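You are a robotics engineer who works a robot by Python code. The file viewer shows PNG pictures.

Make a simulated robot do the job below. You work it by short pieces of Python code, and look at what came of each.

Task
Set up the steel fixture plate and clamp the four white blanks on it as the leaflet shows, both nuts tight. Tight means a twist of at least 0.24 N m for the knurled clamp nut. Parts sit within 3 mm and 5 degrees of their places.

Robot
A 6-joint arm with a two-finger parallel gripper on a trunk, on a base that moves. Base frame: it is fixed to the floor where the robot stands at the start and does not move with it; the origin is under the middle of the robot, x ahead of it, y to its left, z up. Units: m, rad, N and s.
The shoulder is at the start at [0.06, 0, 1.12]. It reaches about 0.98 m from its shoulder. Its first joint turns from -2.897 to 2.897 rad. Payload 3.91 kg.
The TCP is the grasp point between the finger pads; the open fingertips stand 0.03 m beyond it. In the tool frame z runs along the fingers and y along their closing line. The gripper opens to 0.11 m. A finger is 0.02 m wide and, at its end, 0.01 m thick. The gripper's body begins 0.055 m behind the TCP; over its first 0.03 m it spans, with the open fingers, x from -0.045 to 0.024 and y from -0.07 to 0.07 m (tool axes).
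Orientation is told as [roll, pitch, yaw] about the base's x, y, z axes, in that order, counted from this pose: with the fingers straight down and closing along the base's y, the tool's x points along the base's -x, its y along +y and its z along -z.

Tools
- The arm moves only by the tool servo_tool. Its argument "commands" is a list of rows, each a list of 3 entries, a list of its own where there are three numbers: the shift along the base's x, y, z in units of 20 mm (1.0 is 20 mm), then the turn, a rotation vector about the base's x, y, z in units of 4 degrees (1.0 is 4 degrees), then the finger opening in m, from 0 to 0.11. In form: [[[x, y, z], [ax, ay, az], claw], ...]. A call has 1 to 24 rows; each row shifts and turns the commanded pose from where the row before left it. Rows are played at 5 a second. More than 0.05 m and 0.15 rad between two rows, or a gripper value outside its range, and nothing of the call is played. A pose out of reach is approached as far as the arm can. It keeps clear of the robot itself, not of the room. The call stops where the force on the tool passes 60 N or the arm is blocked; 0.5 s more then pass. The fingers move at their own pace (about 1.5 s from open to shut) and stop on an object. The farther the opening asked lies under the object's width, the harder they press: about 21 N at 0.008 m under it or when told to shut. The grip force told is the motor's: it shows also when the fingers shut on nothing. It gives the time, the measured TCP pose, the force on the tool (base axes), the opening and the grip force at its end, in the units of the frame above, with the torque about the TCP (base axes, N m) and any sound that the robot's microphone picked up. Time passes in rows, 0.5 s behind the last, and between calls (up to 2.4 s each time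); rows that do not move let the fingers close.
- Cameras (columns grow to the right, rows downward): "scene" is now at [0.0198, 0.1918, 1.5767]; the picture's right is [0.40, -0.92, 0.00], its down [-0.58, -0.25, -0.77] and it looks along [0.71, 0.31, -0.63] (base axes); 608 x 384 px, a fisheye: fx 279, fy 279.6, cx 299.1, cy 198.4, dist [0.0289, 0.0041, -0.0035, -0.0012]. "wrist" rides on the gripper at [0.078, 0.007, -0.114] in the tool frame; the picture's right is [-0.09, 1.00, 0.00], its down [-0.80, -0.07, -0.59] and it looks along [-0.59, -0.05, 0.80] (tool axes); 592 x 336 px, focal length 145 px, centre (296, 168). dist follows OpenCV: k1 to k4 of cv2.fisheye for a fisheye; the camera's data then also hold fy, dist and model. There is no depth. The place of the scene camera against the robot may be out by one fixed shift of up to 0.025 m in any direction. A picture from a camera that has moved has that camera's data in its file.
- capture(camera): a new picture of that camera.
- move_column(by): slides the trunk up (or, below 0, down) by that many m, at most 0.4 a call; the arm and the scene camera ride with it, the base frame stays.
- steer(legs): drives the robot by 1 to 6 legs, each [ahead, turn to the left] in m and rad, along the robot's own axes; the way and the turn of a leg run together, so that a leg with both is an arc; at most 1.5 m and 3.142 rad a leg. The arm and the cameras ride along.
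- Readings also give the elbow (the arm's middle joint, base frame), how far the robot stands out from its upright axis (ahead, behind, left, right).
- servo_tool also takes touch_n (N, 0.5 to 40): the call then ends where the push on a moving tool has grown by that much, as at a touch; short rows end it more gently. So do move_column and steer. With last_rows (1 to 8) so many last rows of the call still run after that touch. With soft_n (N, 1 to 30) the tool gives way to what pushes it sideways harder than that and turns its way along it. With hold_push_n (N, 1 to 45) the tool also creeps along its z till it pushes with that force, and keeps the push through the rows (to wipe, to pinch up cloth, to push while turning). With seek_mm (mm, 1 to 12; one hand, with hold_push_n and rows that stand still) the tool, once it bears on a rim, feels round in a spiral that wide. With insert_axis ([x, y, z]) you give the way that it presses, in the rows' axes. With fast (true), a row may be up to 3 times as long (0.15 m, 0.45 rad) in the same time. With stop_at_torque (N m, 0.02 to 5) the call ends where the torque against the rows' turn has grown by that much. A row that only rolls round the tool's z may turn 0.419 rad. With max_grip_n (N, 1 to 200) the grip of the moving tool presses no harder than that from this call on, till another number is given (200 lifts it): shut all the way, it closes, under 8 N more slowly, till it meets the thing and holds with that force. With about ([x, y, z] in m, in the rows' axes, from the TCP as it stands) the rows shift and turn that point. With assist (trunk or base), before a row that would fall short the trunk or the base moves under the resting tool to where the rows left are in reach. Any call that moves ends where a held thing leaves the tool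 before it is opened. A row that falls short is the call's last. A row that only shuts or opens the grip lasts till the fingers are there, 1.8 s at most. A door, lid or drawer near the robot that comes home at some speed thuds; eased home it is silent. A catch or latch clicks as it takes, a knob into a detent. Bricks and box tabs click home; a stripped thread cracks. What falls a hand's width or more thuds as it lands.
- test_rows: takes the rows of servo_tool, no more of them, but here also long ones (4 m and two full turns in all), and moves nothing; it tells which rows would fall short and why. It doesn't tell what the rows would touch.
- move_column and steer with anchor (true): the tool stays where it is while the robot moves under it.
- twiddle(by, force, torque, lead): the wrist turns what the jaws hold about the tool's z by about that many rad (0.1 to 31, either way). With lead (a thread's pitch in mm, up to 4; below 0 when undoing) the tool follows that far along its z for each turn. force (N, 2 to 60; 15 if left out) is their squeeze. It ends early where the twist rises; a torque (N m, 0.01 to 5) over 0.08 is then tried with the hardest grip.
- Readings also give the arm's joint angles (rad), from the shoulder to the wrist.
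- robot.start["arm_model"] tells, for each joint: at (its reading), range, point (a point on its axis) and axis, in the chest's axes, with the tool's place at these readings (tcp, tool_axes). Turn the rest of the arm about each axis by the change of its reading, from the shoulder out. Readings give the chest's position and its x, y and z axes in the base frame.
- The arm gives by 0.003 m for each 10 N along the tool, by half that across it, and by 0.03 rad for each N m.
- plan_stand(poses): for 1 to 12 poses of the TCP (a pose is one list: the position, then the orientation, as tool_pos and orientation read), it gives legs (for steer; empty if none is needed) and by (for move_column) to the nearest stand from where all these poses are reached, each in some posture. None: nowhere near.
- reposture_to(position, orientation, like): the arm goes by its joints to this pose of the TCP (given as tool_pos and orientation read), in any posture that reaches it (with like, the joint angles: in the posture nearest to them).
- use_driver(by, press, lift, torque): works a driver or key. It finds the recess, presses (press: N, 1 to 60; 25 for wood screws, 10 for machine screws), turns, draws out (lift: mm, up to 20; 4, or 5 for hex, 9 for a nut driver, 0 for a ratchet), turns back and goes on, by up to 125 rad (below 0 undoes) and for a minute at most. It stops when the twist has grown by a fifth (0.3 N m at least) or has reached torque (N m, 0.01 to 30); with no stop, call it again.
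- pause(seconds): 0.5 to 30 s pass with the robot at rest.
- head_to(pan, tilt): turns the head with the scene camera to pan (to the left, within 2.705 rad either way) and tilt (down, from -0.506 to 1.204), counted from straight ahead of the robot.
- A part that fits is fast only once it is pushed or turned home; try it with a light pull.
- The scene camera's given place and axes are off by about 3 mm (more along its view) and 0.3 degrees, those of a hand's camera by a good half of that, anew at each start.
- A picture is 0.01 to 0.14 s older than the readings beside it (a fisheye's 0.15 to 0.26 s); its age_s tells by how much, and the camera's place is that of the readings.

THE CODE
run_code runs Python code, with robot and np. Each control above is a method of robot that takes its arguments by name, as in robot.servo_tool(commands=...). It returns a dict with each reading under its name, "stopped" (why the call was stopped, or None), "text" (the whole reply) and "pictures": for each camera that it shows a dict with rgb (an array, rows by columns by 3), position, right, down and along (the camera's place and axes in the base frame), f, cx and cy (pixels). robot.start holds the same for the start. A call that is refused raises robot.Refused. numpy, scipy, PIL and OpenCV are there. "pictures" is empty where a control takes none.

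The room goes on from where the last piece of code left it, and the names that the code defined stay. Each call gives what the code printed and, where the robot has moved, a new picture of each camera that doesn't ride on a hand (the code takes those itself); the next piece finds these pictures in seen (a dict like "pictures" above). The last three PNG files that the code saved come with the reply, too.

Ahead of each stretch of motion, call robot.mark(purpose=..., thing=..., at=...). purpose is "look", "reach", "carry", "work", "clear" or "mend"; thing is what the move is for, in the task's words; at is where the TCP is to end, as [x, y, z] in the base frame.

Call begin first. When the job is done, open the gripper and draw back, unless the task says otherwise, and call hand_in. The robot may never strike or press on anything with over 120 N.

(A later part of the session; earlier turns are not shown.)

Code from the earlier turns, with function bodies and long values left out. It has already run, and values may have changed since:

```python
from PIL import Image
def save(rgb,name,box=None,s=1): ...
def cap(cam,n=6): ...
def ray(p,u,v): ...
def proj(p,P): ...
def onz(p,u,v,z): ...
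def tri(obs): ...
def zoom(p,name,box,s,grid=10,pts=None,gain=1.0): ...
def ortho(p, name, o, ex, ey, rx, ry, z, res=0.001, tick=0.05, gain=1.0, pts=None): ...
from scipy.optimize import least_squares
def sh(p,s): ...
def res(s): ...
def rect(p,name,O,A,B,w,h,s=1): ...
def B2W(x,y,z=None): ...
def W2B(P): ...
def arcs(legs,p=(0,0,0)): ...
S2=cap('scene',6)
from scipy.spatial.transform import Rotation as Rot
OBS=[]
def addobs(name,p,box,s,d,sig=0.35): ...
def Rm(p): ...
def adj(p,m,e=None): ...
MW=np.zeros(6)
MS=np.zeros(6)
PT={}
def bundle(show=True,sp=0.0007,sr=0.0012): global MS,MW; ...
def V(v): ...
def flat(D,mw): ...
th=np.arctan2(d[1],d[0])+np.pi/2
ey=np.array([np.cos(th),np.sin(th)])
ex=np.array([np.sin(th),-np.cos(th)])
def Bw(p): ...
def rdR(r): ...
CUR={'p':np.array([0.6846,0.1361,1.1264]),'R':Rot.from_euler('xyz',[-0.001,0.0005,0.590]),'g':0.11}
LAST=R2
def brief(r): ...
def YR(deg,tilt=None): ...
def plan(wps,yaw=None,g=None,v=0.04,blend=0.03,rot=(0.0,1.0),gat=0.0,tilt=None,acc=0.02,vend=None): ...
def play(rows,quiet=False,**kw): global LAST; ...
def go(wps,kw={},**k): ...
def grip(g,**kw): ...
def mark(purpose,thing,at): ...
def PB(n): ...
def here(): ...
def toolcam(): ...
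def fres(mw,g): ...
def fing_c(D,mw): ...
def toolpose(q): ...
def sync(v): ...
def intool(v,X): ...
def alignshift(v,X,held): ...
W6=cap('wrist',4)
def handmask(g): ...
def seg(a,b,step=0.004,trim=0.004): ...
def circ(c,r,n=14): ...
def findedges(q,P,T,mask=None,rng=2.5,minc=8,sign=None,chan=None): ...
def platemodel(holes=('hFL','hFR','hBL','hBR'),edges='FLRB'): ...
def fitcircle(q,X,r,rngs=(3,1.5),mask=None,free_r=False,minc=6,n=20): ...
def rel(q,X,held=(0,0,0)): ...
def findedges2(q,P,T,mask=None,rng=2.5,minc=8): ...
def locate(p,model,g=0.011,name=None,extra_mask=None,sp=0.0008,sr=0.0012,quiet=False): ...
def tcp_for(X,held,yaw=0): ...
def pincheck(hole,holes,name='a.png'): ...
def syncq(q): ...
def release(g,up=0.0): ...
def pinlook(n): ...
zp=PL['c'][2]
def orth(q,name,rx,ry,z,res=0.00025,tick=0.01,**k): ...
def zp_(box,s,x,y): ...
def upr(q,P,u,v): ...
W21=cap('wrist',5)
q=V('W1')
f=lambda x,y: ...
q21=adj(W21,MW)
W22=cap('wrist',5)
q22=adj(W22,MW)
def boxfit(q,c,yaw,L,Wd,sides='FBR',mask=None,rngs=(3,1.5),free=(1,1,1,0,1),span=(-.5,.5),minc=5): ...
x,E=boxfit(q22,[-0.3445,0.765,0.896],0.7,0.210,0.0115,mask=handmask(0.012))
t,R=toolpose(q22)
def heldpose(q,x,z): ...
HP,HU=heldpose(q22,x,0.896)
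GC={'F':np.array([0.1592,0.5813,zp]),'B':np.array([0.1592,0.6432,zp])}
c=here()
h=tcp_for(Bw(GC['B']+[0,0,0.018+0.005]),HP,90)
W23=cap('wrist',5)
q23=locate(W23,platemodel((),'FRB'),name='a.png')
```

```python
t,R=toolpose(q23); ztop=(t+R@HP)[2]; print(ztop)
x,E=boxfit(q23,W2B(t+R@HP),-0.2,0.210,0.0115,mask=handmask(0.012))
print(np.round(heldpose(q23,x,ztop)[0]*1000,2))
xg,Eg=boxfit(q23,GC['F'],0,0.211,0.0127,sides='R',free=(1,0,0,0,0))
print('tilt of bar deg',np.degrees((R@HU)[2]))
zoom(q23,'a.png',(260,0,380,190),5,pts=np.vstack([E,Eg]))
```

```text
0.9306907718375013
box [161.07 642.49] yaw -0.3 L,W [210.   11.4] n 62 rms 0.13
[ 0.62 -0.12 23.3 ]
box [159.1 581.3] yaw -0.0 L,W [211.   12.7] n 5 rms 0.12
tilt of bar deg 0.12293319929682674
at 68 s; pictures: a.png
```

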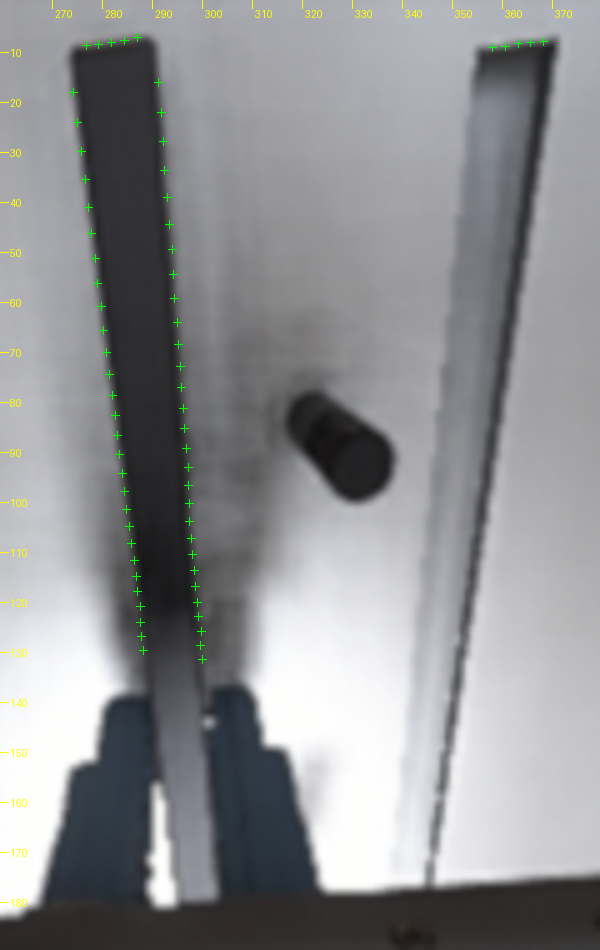

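```python
def turn(deg): # yaw target relative to the commanded pose
    e=CUR['R'].as_euler('xyz'); return np.degrees(e[2]-th)+deg
def nudge(dx,dy,dz,dyaw=0,first=0.003,v=0.004,tilt=(0,0),**kw):
    """sideways correction in the first row, then straight down"""
    rv=np.r_[B2W(*np.radians(tilt)),np.radians(dyaw)]
    rows=[[[float(a) for a in Bw([dx,dy,-min(first,-dz)])/0.02],[float(a) for a in rv/np.radians(4)],CUR['g']]]
    rest=-dz-min(first,-dz)
    if rest>1e-5:
        n=int(np.ceil(rest/v)); rows+=[[[0,0,-rest/n/0.02],[0,0,0],CUR['g']]]*n
    return play(rows,**kw)
syncq(q23)
r=nudge(-0.0019,0.0007,-0.016,0.3,first=0.002,v=0.003,touch_n=5)
def barcheck(gc):
    W=cap('wrist',5); q=locate(W,platemodel((),'FRB'))
    t,R=toolpose(q); ztop=(t+R@HP)[2]; print('bar bottom over plate',round((ztop-0.018-zp)*1000,1))
    x,E=boxfit(q,W2B(t+R@HP),0,0.210,0.0115,mask=handmask(0.012))
    orth(q,'b.png',(0.10,0.29),(0.56,0.70),zp,res=0.00015,gain=1.0); return q,x
q24,x=barcheck('B')
```

```text
t 70.3 stop: stopped in row 6: the force on the tool changed by as much as was asked; the commanded pose now lies on the row's line, as far along as the tool got | tcp B [156.7 643.8 940.7] cmd [156.7 643.8 940.7] rpy [-0.17 -0.23 90.15] F(B) [ 0.5  0.5 -0.8] T(B) [-0.03  0.2   0.01] w 0.0118 gf 20.9
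   > joints allow a turn about the tool's z of: [4.538, -1.396]
   > stopped in row 6: the force on the tool changed by as much as was asked; the commanded pose now lies on the row's line, as far along as the tool got
edges 76 rms px 0.11 corr [-0.9 -0.5 -0.6 -0.4  0.2  0.2  0.4] tool [157.8 643.2 940.9] [-0.29 -0.28 90.18]
bar bottom over plate -8.5
box [158.3  643.26] yaw -0.06 L,W [210.  12.] n 60 rms 0.19
at 70 s; pictures: scene, b.png
```

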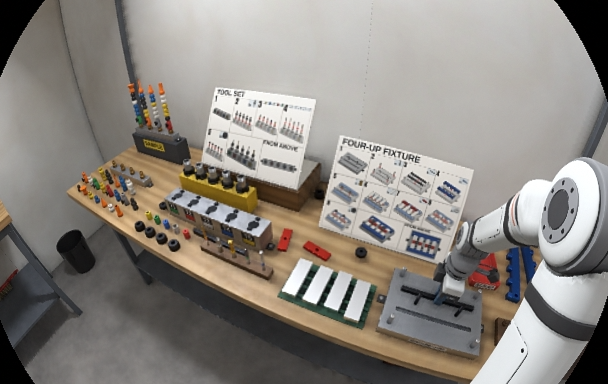

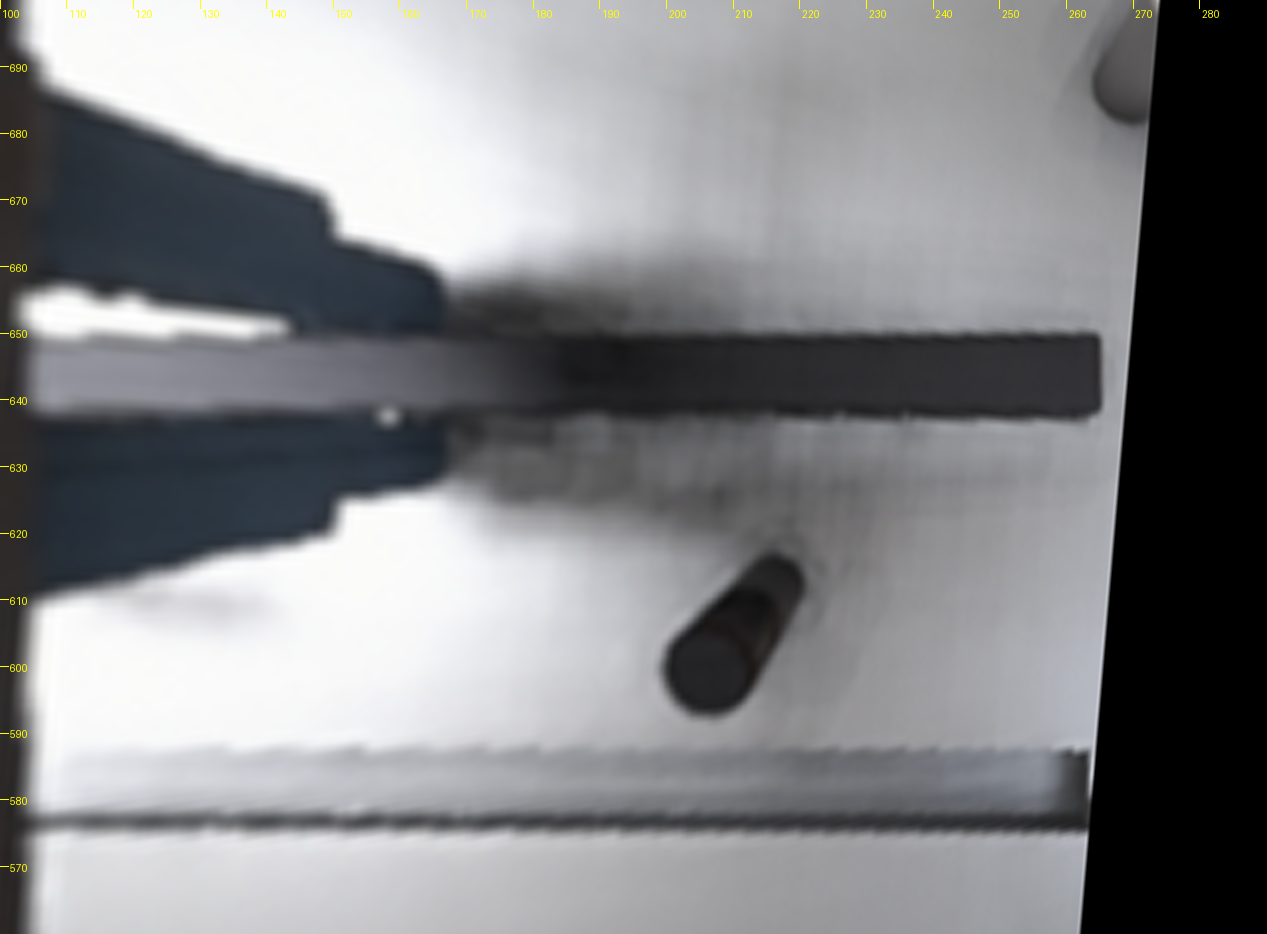

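```python
orth(V('S2'),'a.png',(0.25,0.62),(0.68,1.06),0.898,res=0.0004,tick=0.02,gain=1.3);
orth(V('S0'),'b.png',(0.25,0.62),(0.68,1.06),0.898,res=0.0004,tick=0.02,gain=1.3);
print('leg foot',W2B(onz(V('S0'),399,349,0.0)),W2B(onz(V('W0'),296,112,0.0)))
zoom(S2,'c.png',(60,180,460,384),3.5,20,gain=1.8,pts=[proj(V('S2'),Bw([x,0.55,z])) for x in np.arange(-1.2,0.5,0.1) for z in(0.2,)])
```

```text
leg foot [0.5159812 0.5847427 0.       ] [0.51408222 0.58995208 0.        ]
at 70 s; pictures: a.png, b.png, c.png
```

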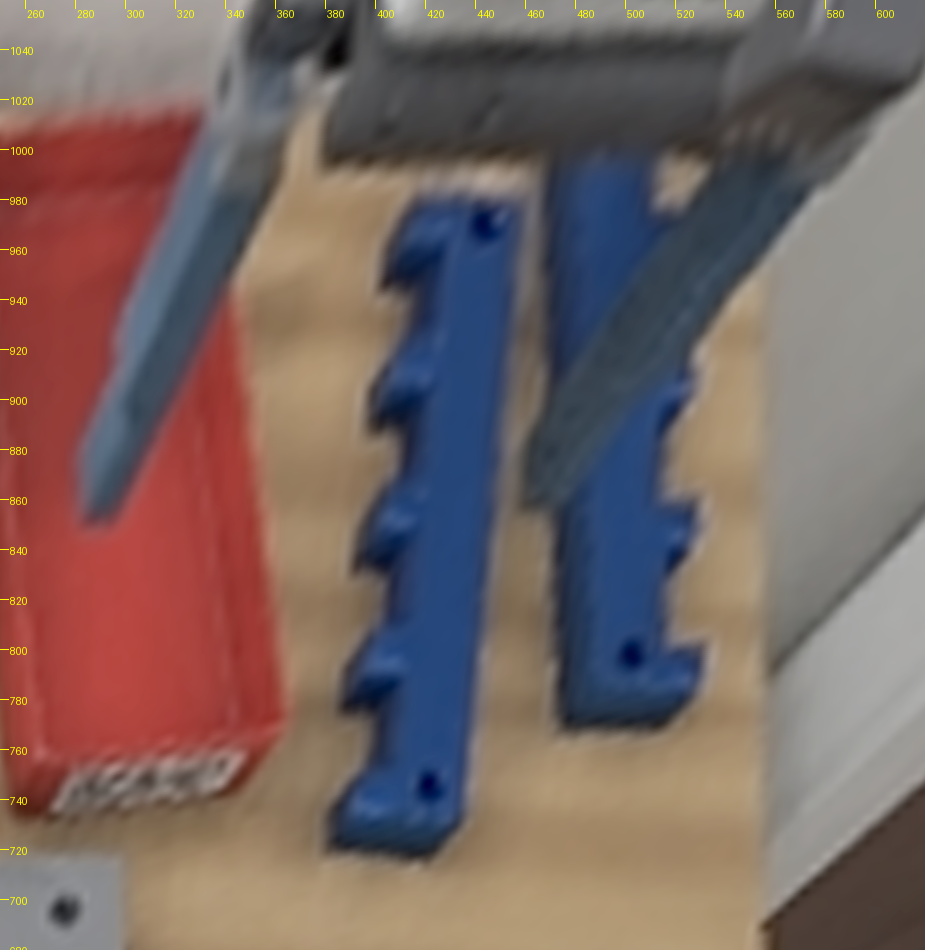

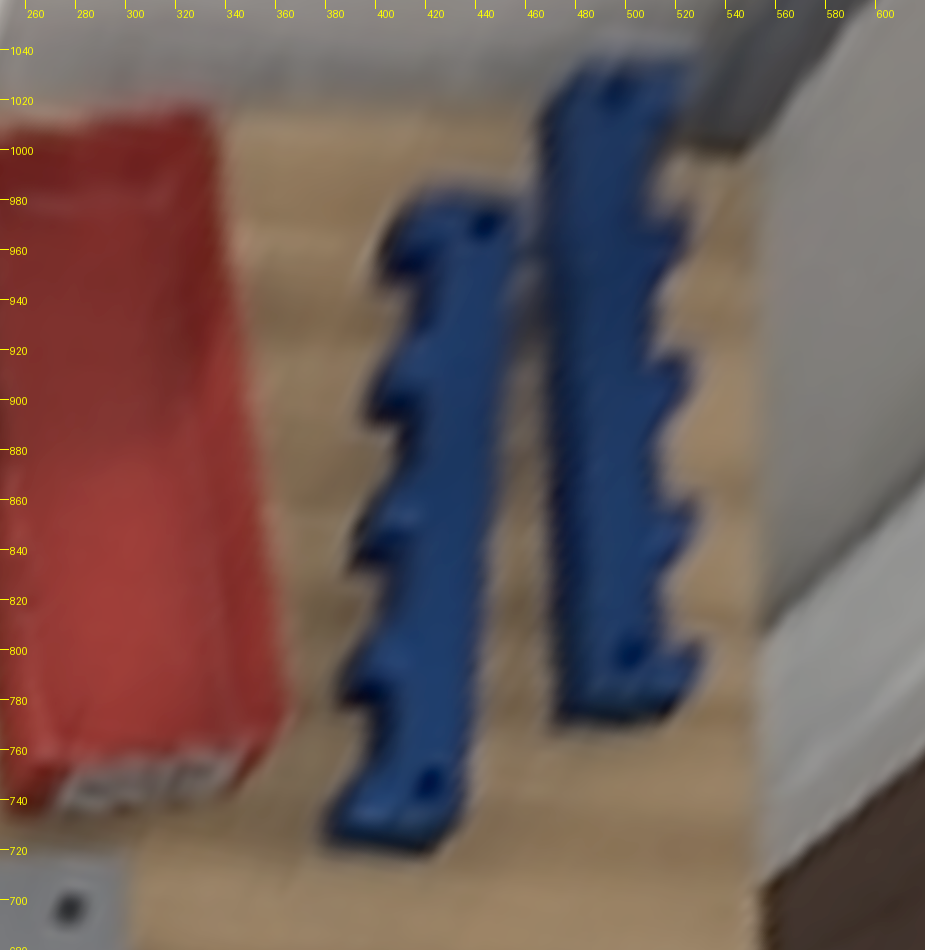

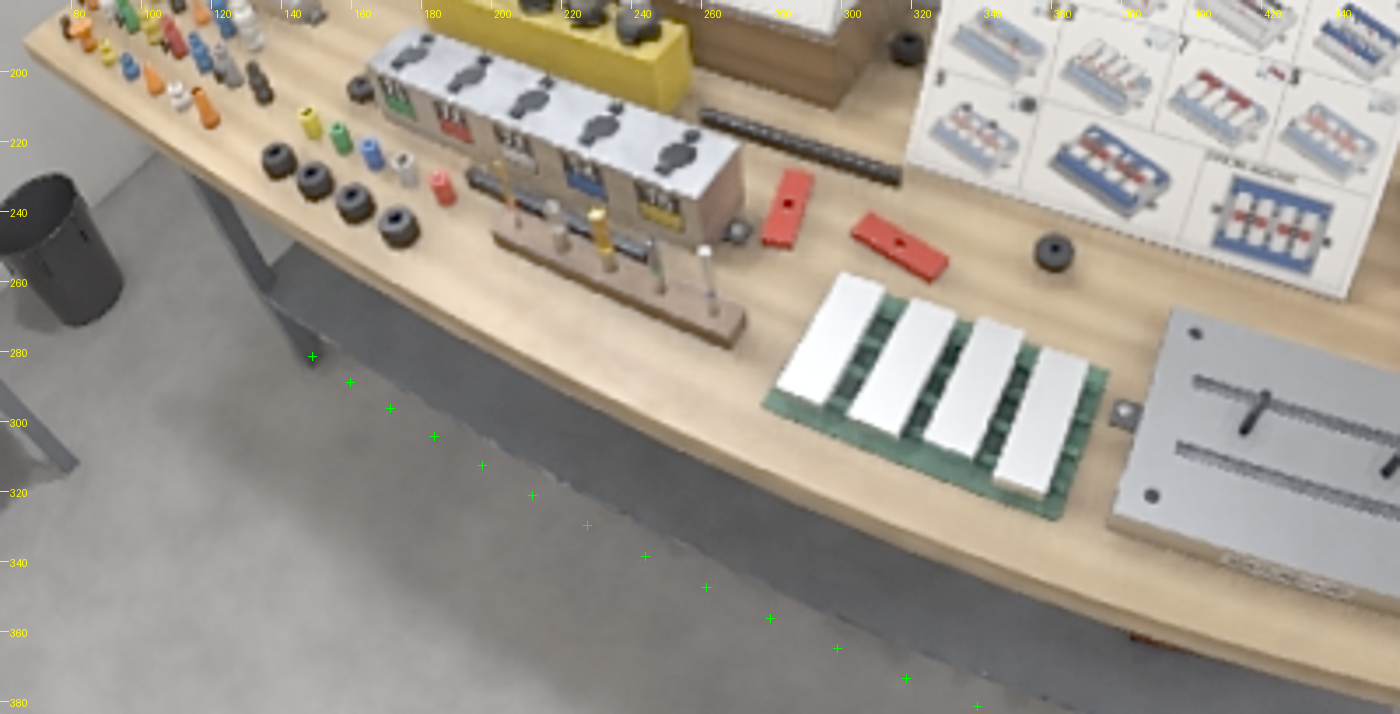

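```python
syncq(q24); c=here()
mark('clear','black parallel 1',[c[0],c[1],1.04])
release(0.022)
go([[c[0],c[1],1.045]],v=0.04)
W25=cap('wrist',5); q25=locate(W25,platemodel(()),g=0.022)
ch=np.array(LAST['chest position']); ca=np.array(LAST['chest axes']); h0=np.arctan2(ca[0][1],ca[0][0]); print(W2B(ch),np.degrees(h0-th))
def shoulder(v):
    x,y,h=arcs([v],(ch[0],ch[1],h0)); return W2B([x+0.06*np.cos(h),y+0.06*np.sin(h)])
o=least_squares(lambda v: shoulder(v)-[0.116,0.254],[0.05,0.5]); print(o.x)
mark('reach','black parallel 2',[-0.545,0.588,0.92])
r=robot.steer(legs=[[float(o.x[0]),float(o.x[1])*0.98]]); LAST=r
CUR['p']=np.array(r['tool_pos']); CUR['R']=rdR(r); brief(r)
ch=np.array(r['chest position']); ca=np.array(r['chest axes']); h0=np.arctan2(ca[0][1],ca[0][0]); print('shoulder',W2B(ch+0.06*ca[0]),np.degrees(h0-th))
W26=cap('wrist',5); S26=cap('scene',5)
zoom(W26,'a.png',(0,0,592,336),2.6,50); orth(q25,'b.png',(0.01,0.31),(0.50,0.72),0.918,res=0.0002);
```

```text
t 72.3 stop: None | tcp B [ 155.7  642.2 1046.5] cmd [ 157.8  643.2 1045. ] rpy [-0.23 -0.23 90.32] F(B) [0.2 0.2 0.5] T(B) [-0.04 -0.   -0.03] w 0.0218 gf 0.0
   > joints allow a turn about the tool's z of: [4.538, -1.396]
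edges 106 rms px 0.08 corr [-1.  -0.7 -0.1 -0.4  0.7  0.5  0.2] tool [ 158.2  642.2 1046.1] [-0.19 -0.18 90.25]
[0.16277992 0.16170515 1.051     ] 1.6911135197494864
[0.04504924 0.55828446]
t 74.5 stop: None | tcp B [ -87.2  619.9 1044.7] cmd [ -87.2  619.9 1044.7] rpy [ -0.17  -0.29 120.75] F(B) [-0.3  0.3  0.4] T(B) [0.04 0.   0.  ] w 0.0218 gf 0.1
shoulder [0.13130039 0.26109479 1.04977   ] 32.26393282743732
at 74 s; pictures: scene, a.png, b.png
```

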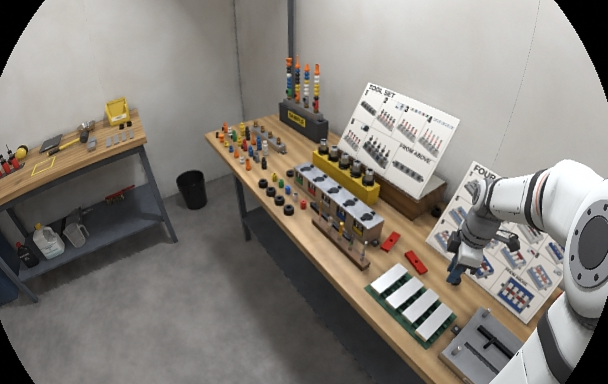

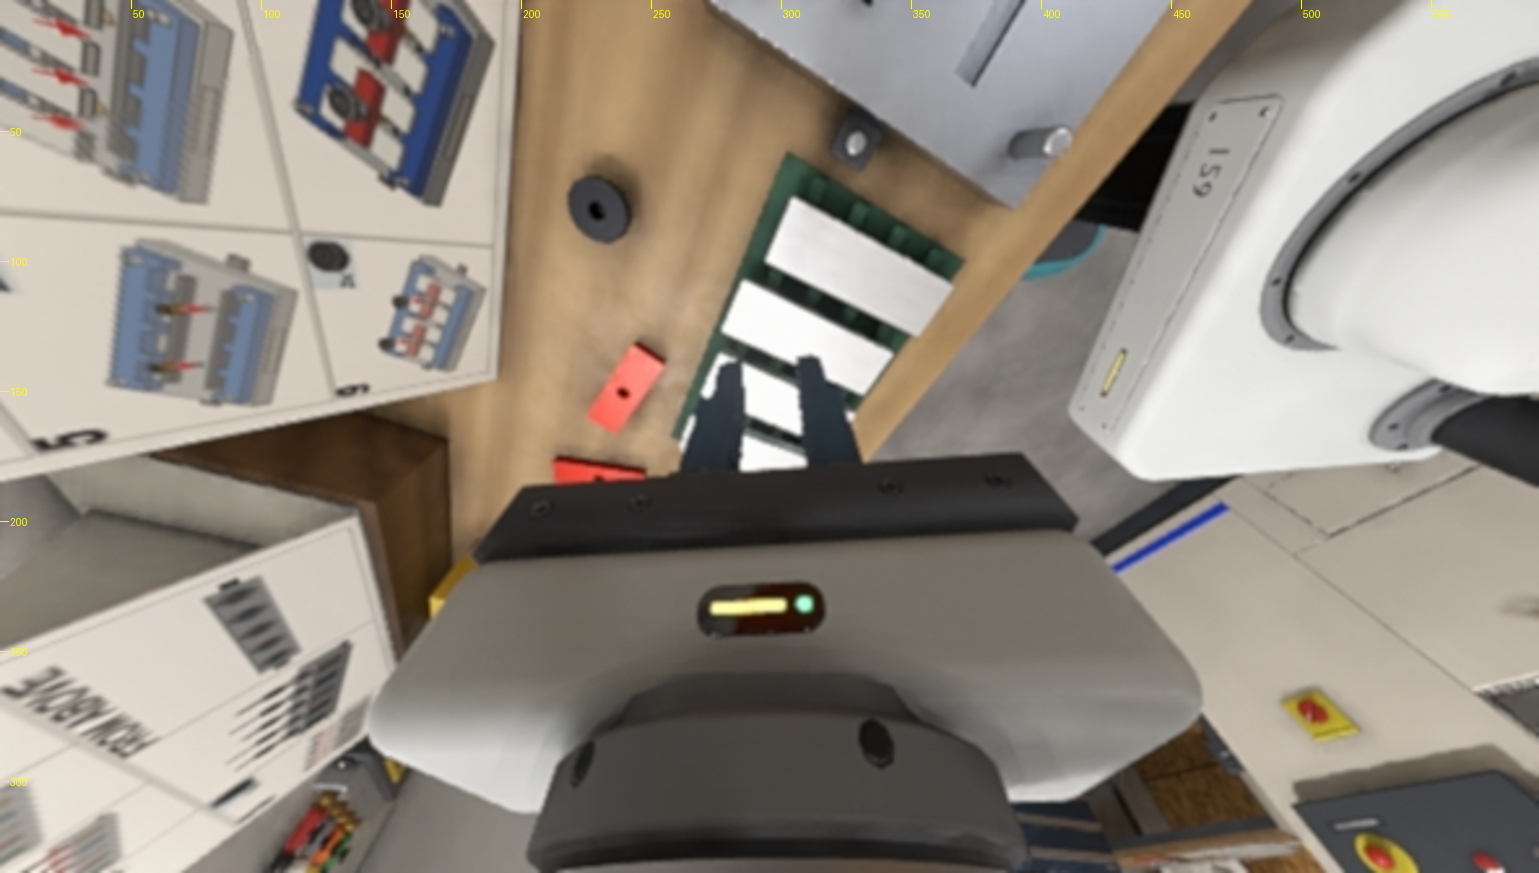

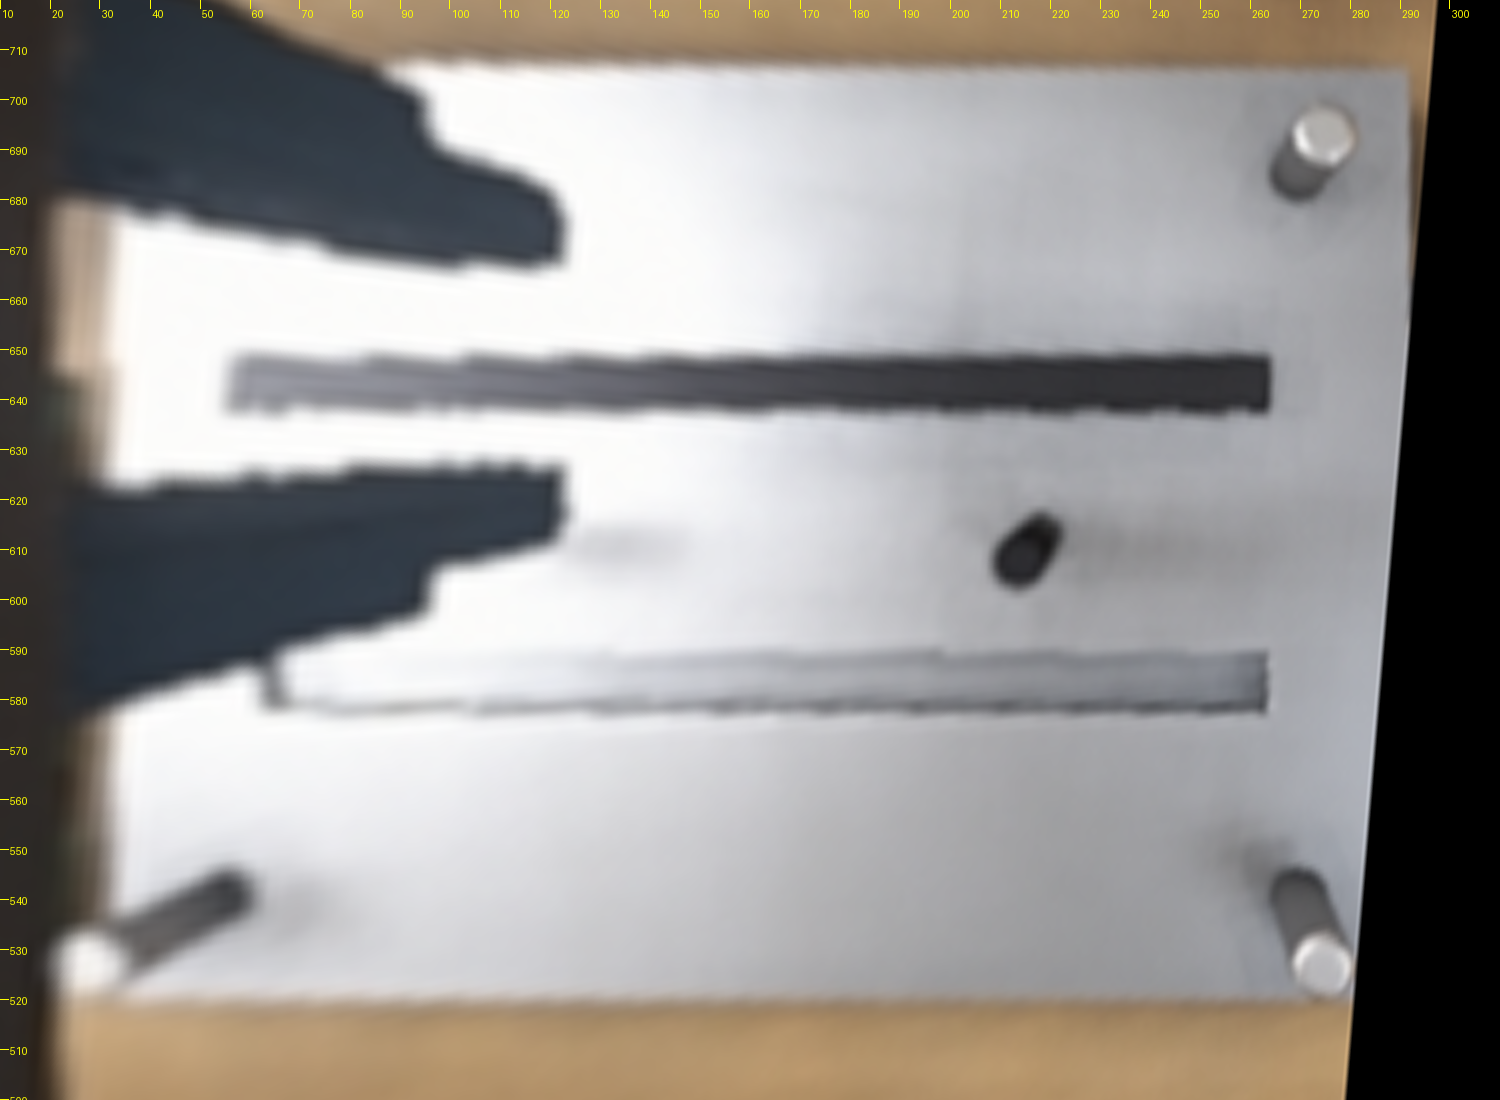

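```python
q26=locate(W26,platemodel(()),g=0.022,sp=0.002,sr=0.003)
for n in('st1','nut1'): print(n,proj(q26,PT[n]))
print(zp_((0,0),2.6,623,393),zp_((0,0),2.6,596,210))
syncq(q26)
rows=plan([[-0.30,0.590,1.035],[-0.545,0.590,1.02],[-0.545,0.590,0.965]],yaw=90,g=0.020,blend=0.035,rot=(0,0.6),v=0.04,vend=0.01)
print(len(rows),robot.test_rows(commands=rows)['text'])
addobs('S26',S26,(0,0),0,{})
q=adj(S26,MS); zoom(q,'a.png',(240,140,400,290),8,gain=1.3,pts=[proj(q,PT[n]) for n in('c1','c2','c3','c4','c5','nutA','redc','pa2Lt','rkFRt','rkFLt','cbFRt','st2')])
```

```text
edges 62 rms px 0.08 corr [ 1.3 -0.3 -0.4  0.1 -0.9 -0.2  0.2] tool [ -85.   620.5 1046.3] [ -0.2   -0.16 120.75]
st1 [239.93112811 151.15643803]
nut1 [229.41300249  81.45010011]
(239.1153846153846, 150.65384615384616) (228.73076923076923, 80.26923076923076)
16 every row is in reach
at 74 s; pictures: scene, a.png
```

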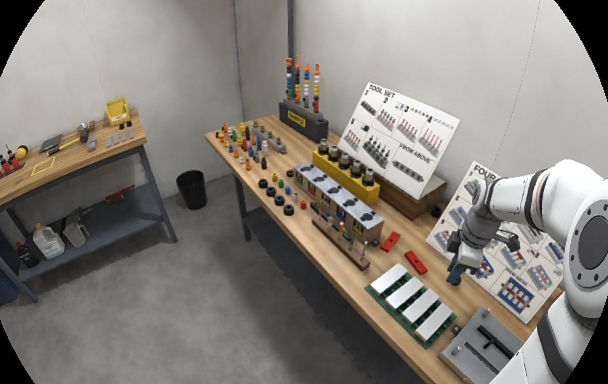

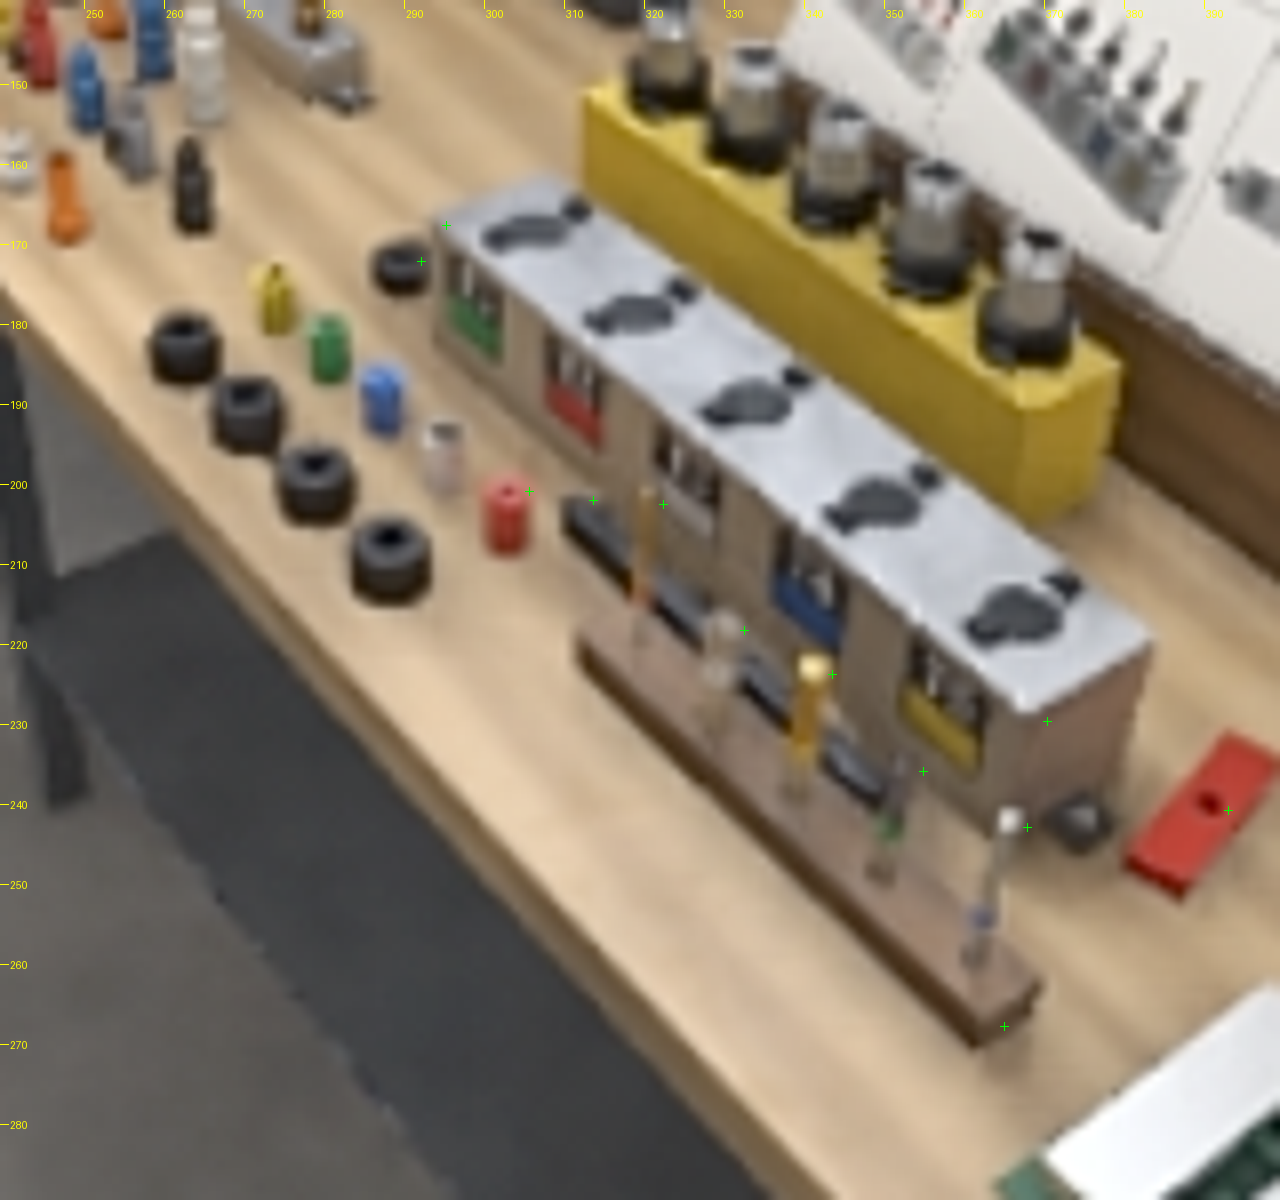

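```python
rows=plan([[-0.30,0.590,1.035],[-0.545,0.589,1.025],[-0.545,0.589,0.995]],yaw=90,g=0.019,blend=0.03,rot=(0,0.6),v=0.04,vend=0.01)
print(len(rows),robot.test_rows(commands=rows)['text'])
play(rows)
W27=cap('wrist',6); q27=adj(W27,MW); t,R=toolpose(q27); print(np.round(W2B(t)*1000,1))
zoom(q27,'a.png',(150,0,450,200),5,gain=1.2,pts=[proj(q27,PT[n]) for n in('c1','c2','c3','redc')])
orth(q27,'b.png',(-0.66,-0.37),(0.52,0.65),0.896,res=0.0002,gain=1.3);
```

```text
15 every row is in reach
t 77.9 stop: None | tcp B [-545.2  590.7  995.5] cmd [-545.  589.  995.] rpy [ 0.   -0.11 90.27] F(B) [-0.2 -0.3  0.2] T(B) [-0.02 -0.01  0.01] w 0.0187 gf 0.0
   > joints allow a turn about the tool's z of: [3.316, -2.443]
[-542.9  589.2  996. ]
at 78 s; pictures: scene, a.png, b.png
```

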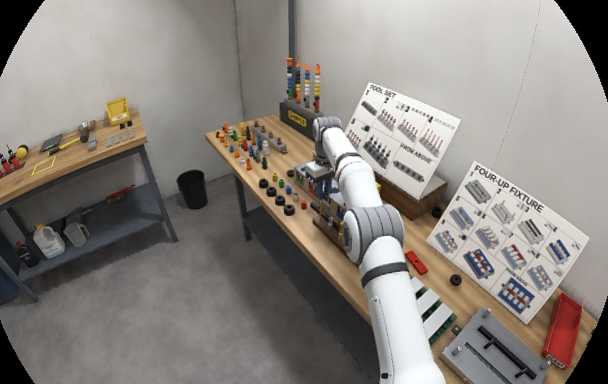

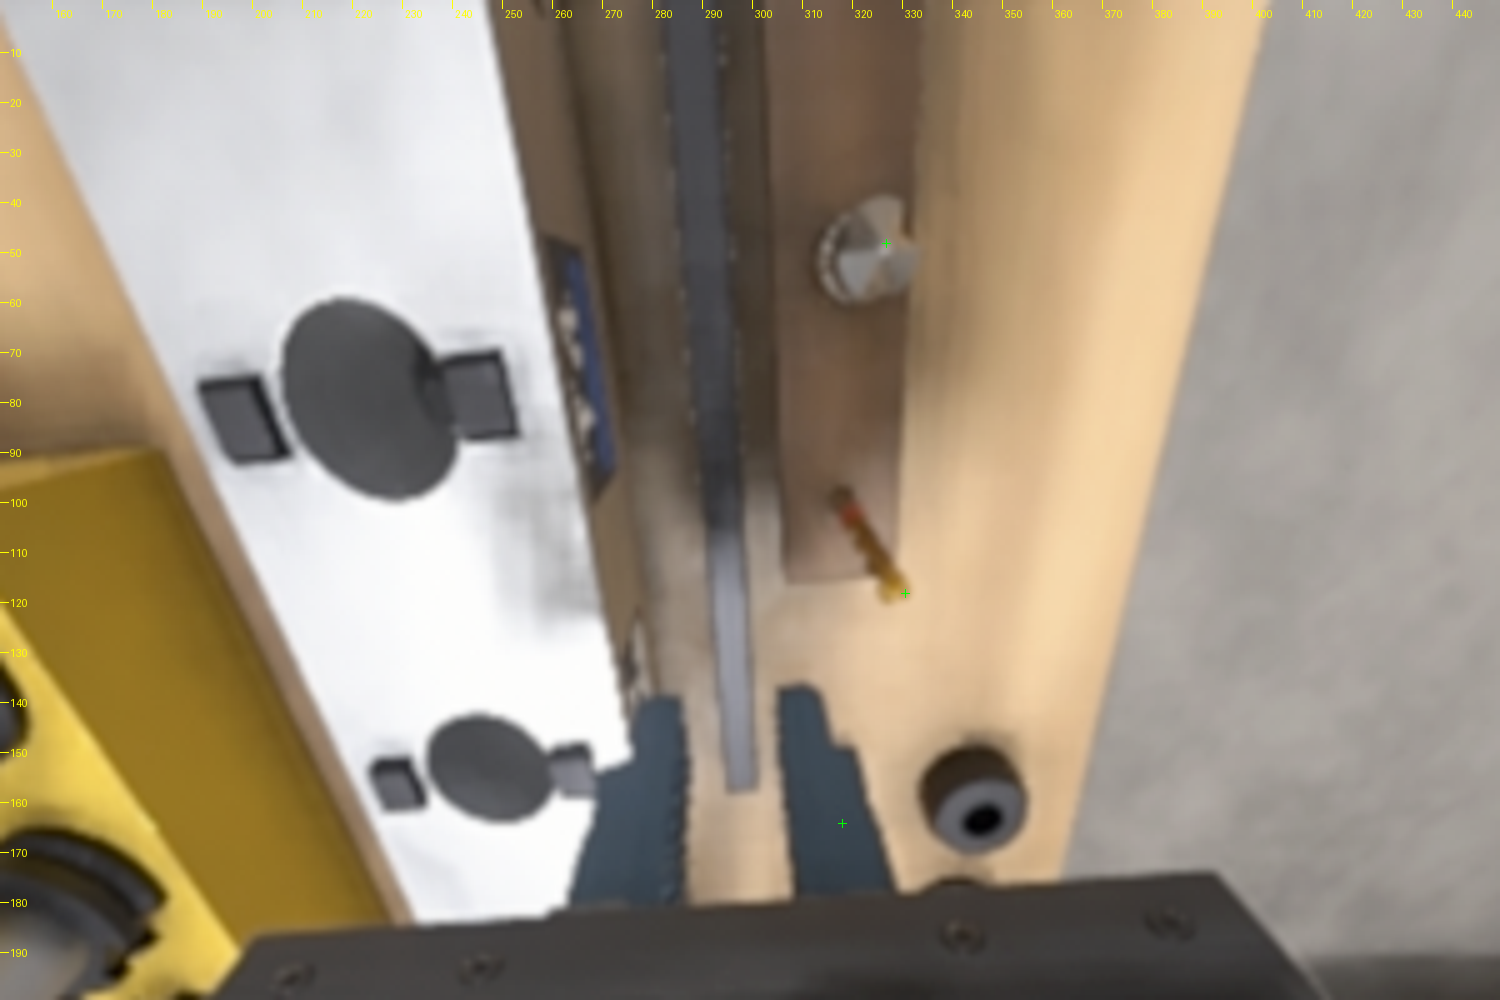

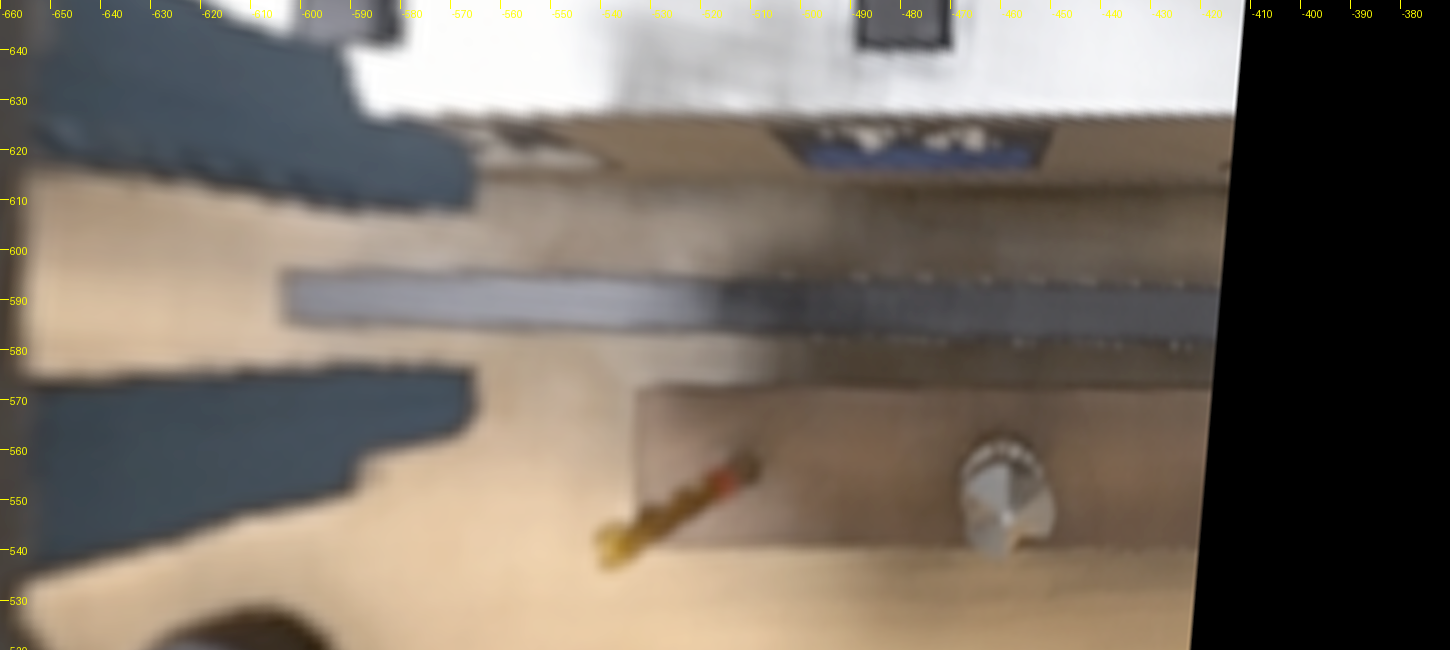

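```python
x,E=boxfit(q27,[-0.4985,0.5888,0.896],-0.9,0.210,0.0115,sides='FBL',mask=None,span=(-.5,.35))
syncq(q27); CUR['R']=Rot.from_matrix(toolpose(q27)[1]@np.diag([-1,1,-1]))
gx=-0.5450; gy=x[1]+(gx-x[0])*np.tan(x[2]); print(gy)
go([[gx,gy-0.0005,0.975],[gx,gy-0.0005,0.936]],yaw=90+np.degrees(x[2]),g=0.0158,v=0.015,acc=0.01,blend=0.004,rot=(0,0.4))
W28=cap('wrist',6); q28=adj(W28,MW); t,R=toolpose(q28); print(np.round(W2B(t)*1000,1))
zoom(q28,'a.png',(200,0,400,200),5,gain=1.3)
orth(q28,'b.png',(-0.62,-0.42),(0.53,0.64),0.896,res=0.00015,gain=1.5);
```

```text
box [-499.28  588.84] yaw -0.64 L,W [210.   11.3] n 96 rms 0.79
0.5893449930340464
t 79.4 stop: None | tcp B [-548.2  588.   934.8] cmd [-545.   588.8  936. ] rpy [ 0.    0.   89.47] F(B) [0.3 0.4 0.2] T(B) [0.01 0.01 0.  ] w 0.0159 gf 0.1
   > joints allow a turn about the tool's z of: [3.316, -2.443]
[-545.8  588.9  934.9]
at 79 s; pictures: scene, a.png, b.png
```

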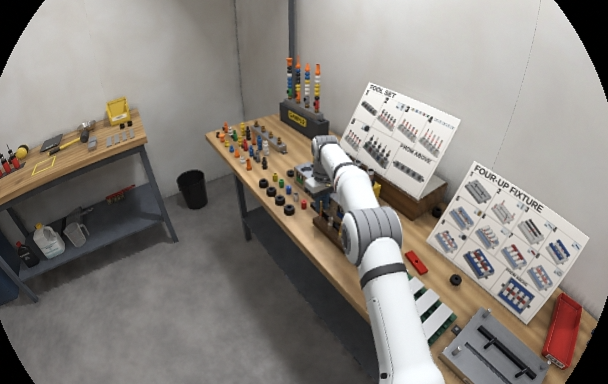

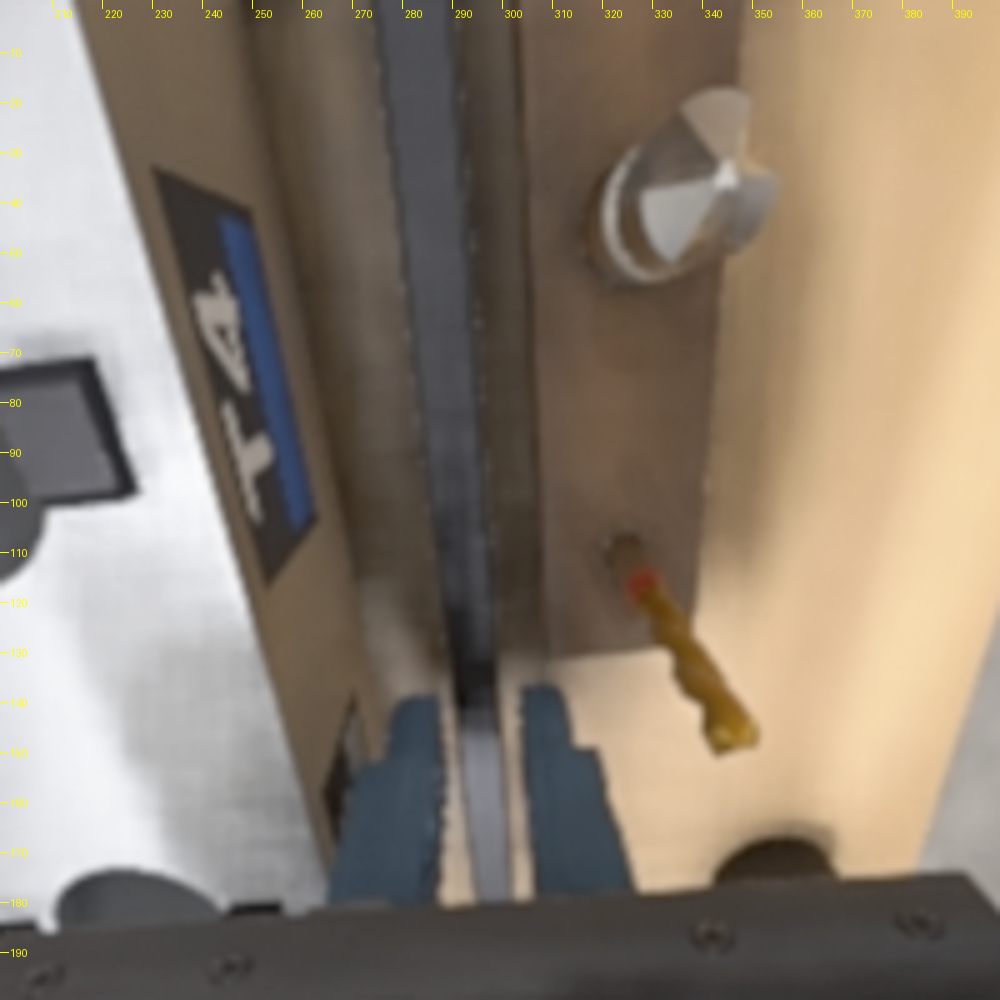

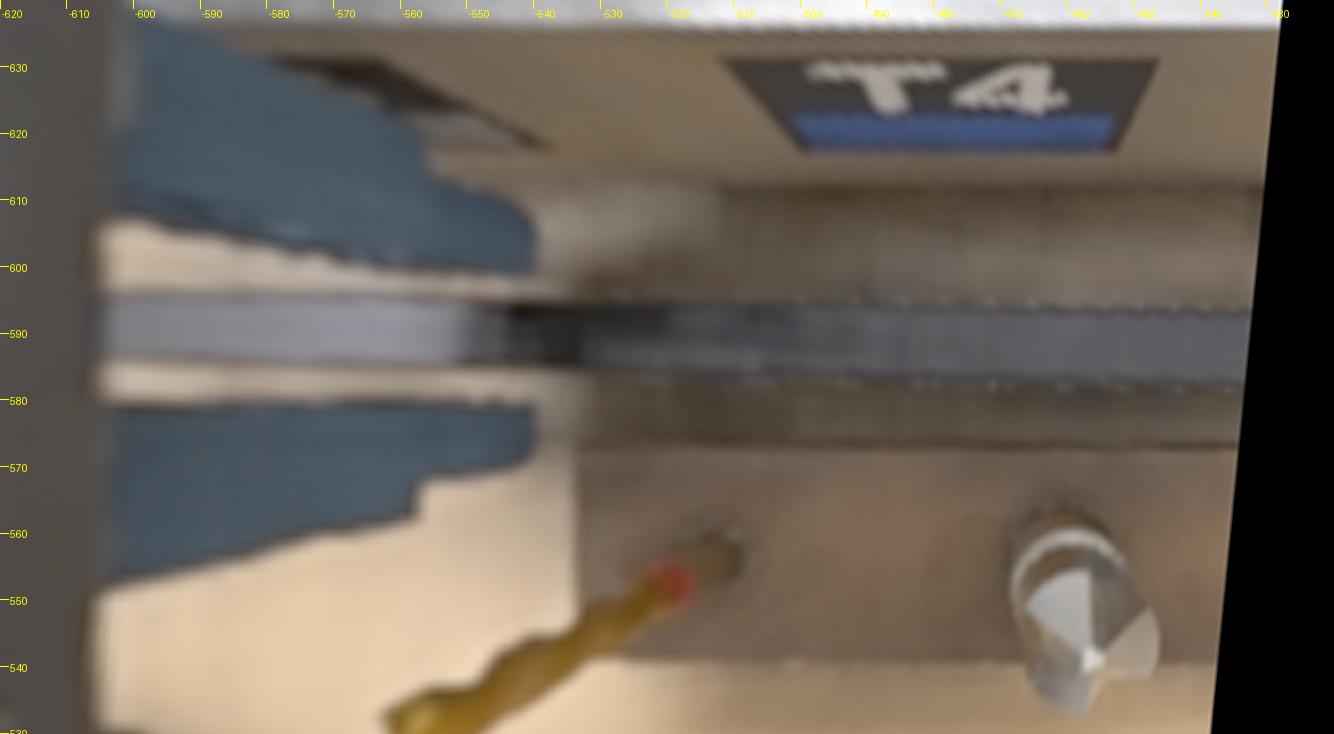

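```python
syncq(q28)
r=nudge(0.0010,0.0010,-0.0170,-0.2,first=0.003,v=0.005,touch_n=6)
grip(0.0)
W29=cap('wrist',6); q29=adj(W29,MW); t,R=toolpose(q29); print(np.round(W2B(t)*1000,1))
orth(q29,'a.png',(-0.62,-0.42),(0.53,0.64),0.896,res=0.00015,gain=1.5);
x29,E=boxfit(q29,[-0.4985,0.5890,0.896],-0.8,0.210,0.0115,sides='FB',mask=handmask(0.012),free=(0,1,1,0,1))
syncq(q29); c=here()
mark('carry','black parallel 2',[0.113,0.5813,0.94])
go([c+[0,0,0.012]],v=0.005,acc=0.004)
W30=cap('wrist',6); q30=adj(W30,MW); t,R=toolpose(q30); print(np.round(W2B(t)*1000,1))
ims=[np.array(Image.fromarray(w['rgb']).crop((250,0,350,190)).resize((600,1140),Image.BICUBIC)) for w in(W29,W30)]
Image.fromarray((255*(np.hstack(ims)/255.)**0.7).astype(np.uint8)).save('b.png')
```

```text
t 80.6 stop: None | tcp B [-546.2  588.7  917.6] cmd [-544.8  589.9  917.9] rpy [6.000e-02 1.100e-01 8.901e+01] F(B) [ 1.2  0.3 -0.9] T(B) [-0.    0.04 -0.04] w 0.0159 gf 0.0
   > joints allow a turn about the tool's z of: [3.316, -2.443]
t 81.4 stop: None | tcp B [-546.5  589.8  917.8] cmd [-544.8  589.9  917.9] rpy [6.000e-02 1.100e-01 8.901e+01] F(B) [-0.5  0.4 -0.2] T(B) [ 0.   -0.01  0.  ] w 0.012 gf 20.3
   > mean force: [0.15, 0.52, 0.27]
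   > joints allow a turn about the tool's z of: [3.316, -2.443]
[-546.6  588.7  918. ]
box [-498.5  588.5] yaw -1.03 L,W [210.   10.3] n 46 rms 0.34
t 83.4 stop: None | tcp B [-546.4  588.6  929. ] cmd [-546.6  588.7  930. ] rpy [-6.000e-02  2.300e-01  8.901e+01] F(B) [-0.2  0.5 -3.3] T(B) [0.01 0.19 0.  ] w 0.012 gf 21.1
   > joints allow a turn about the tool's z of: [3.316, -2.443]
[-546.5  589.4  930.5]
at 83 s; pictures: scene, a.png, b.png
```

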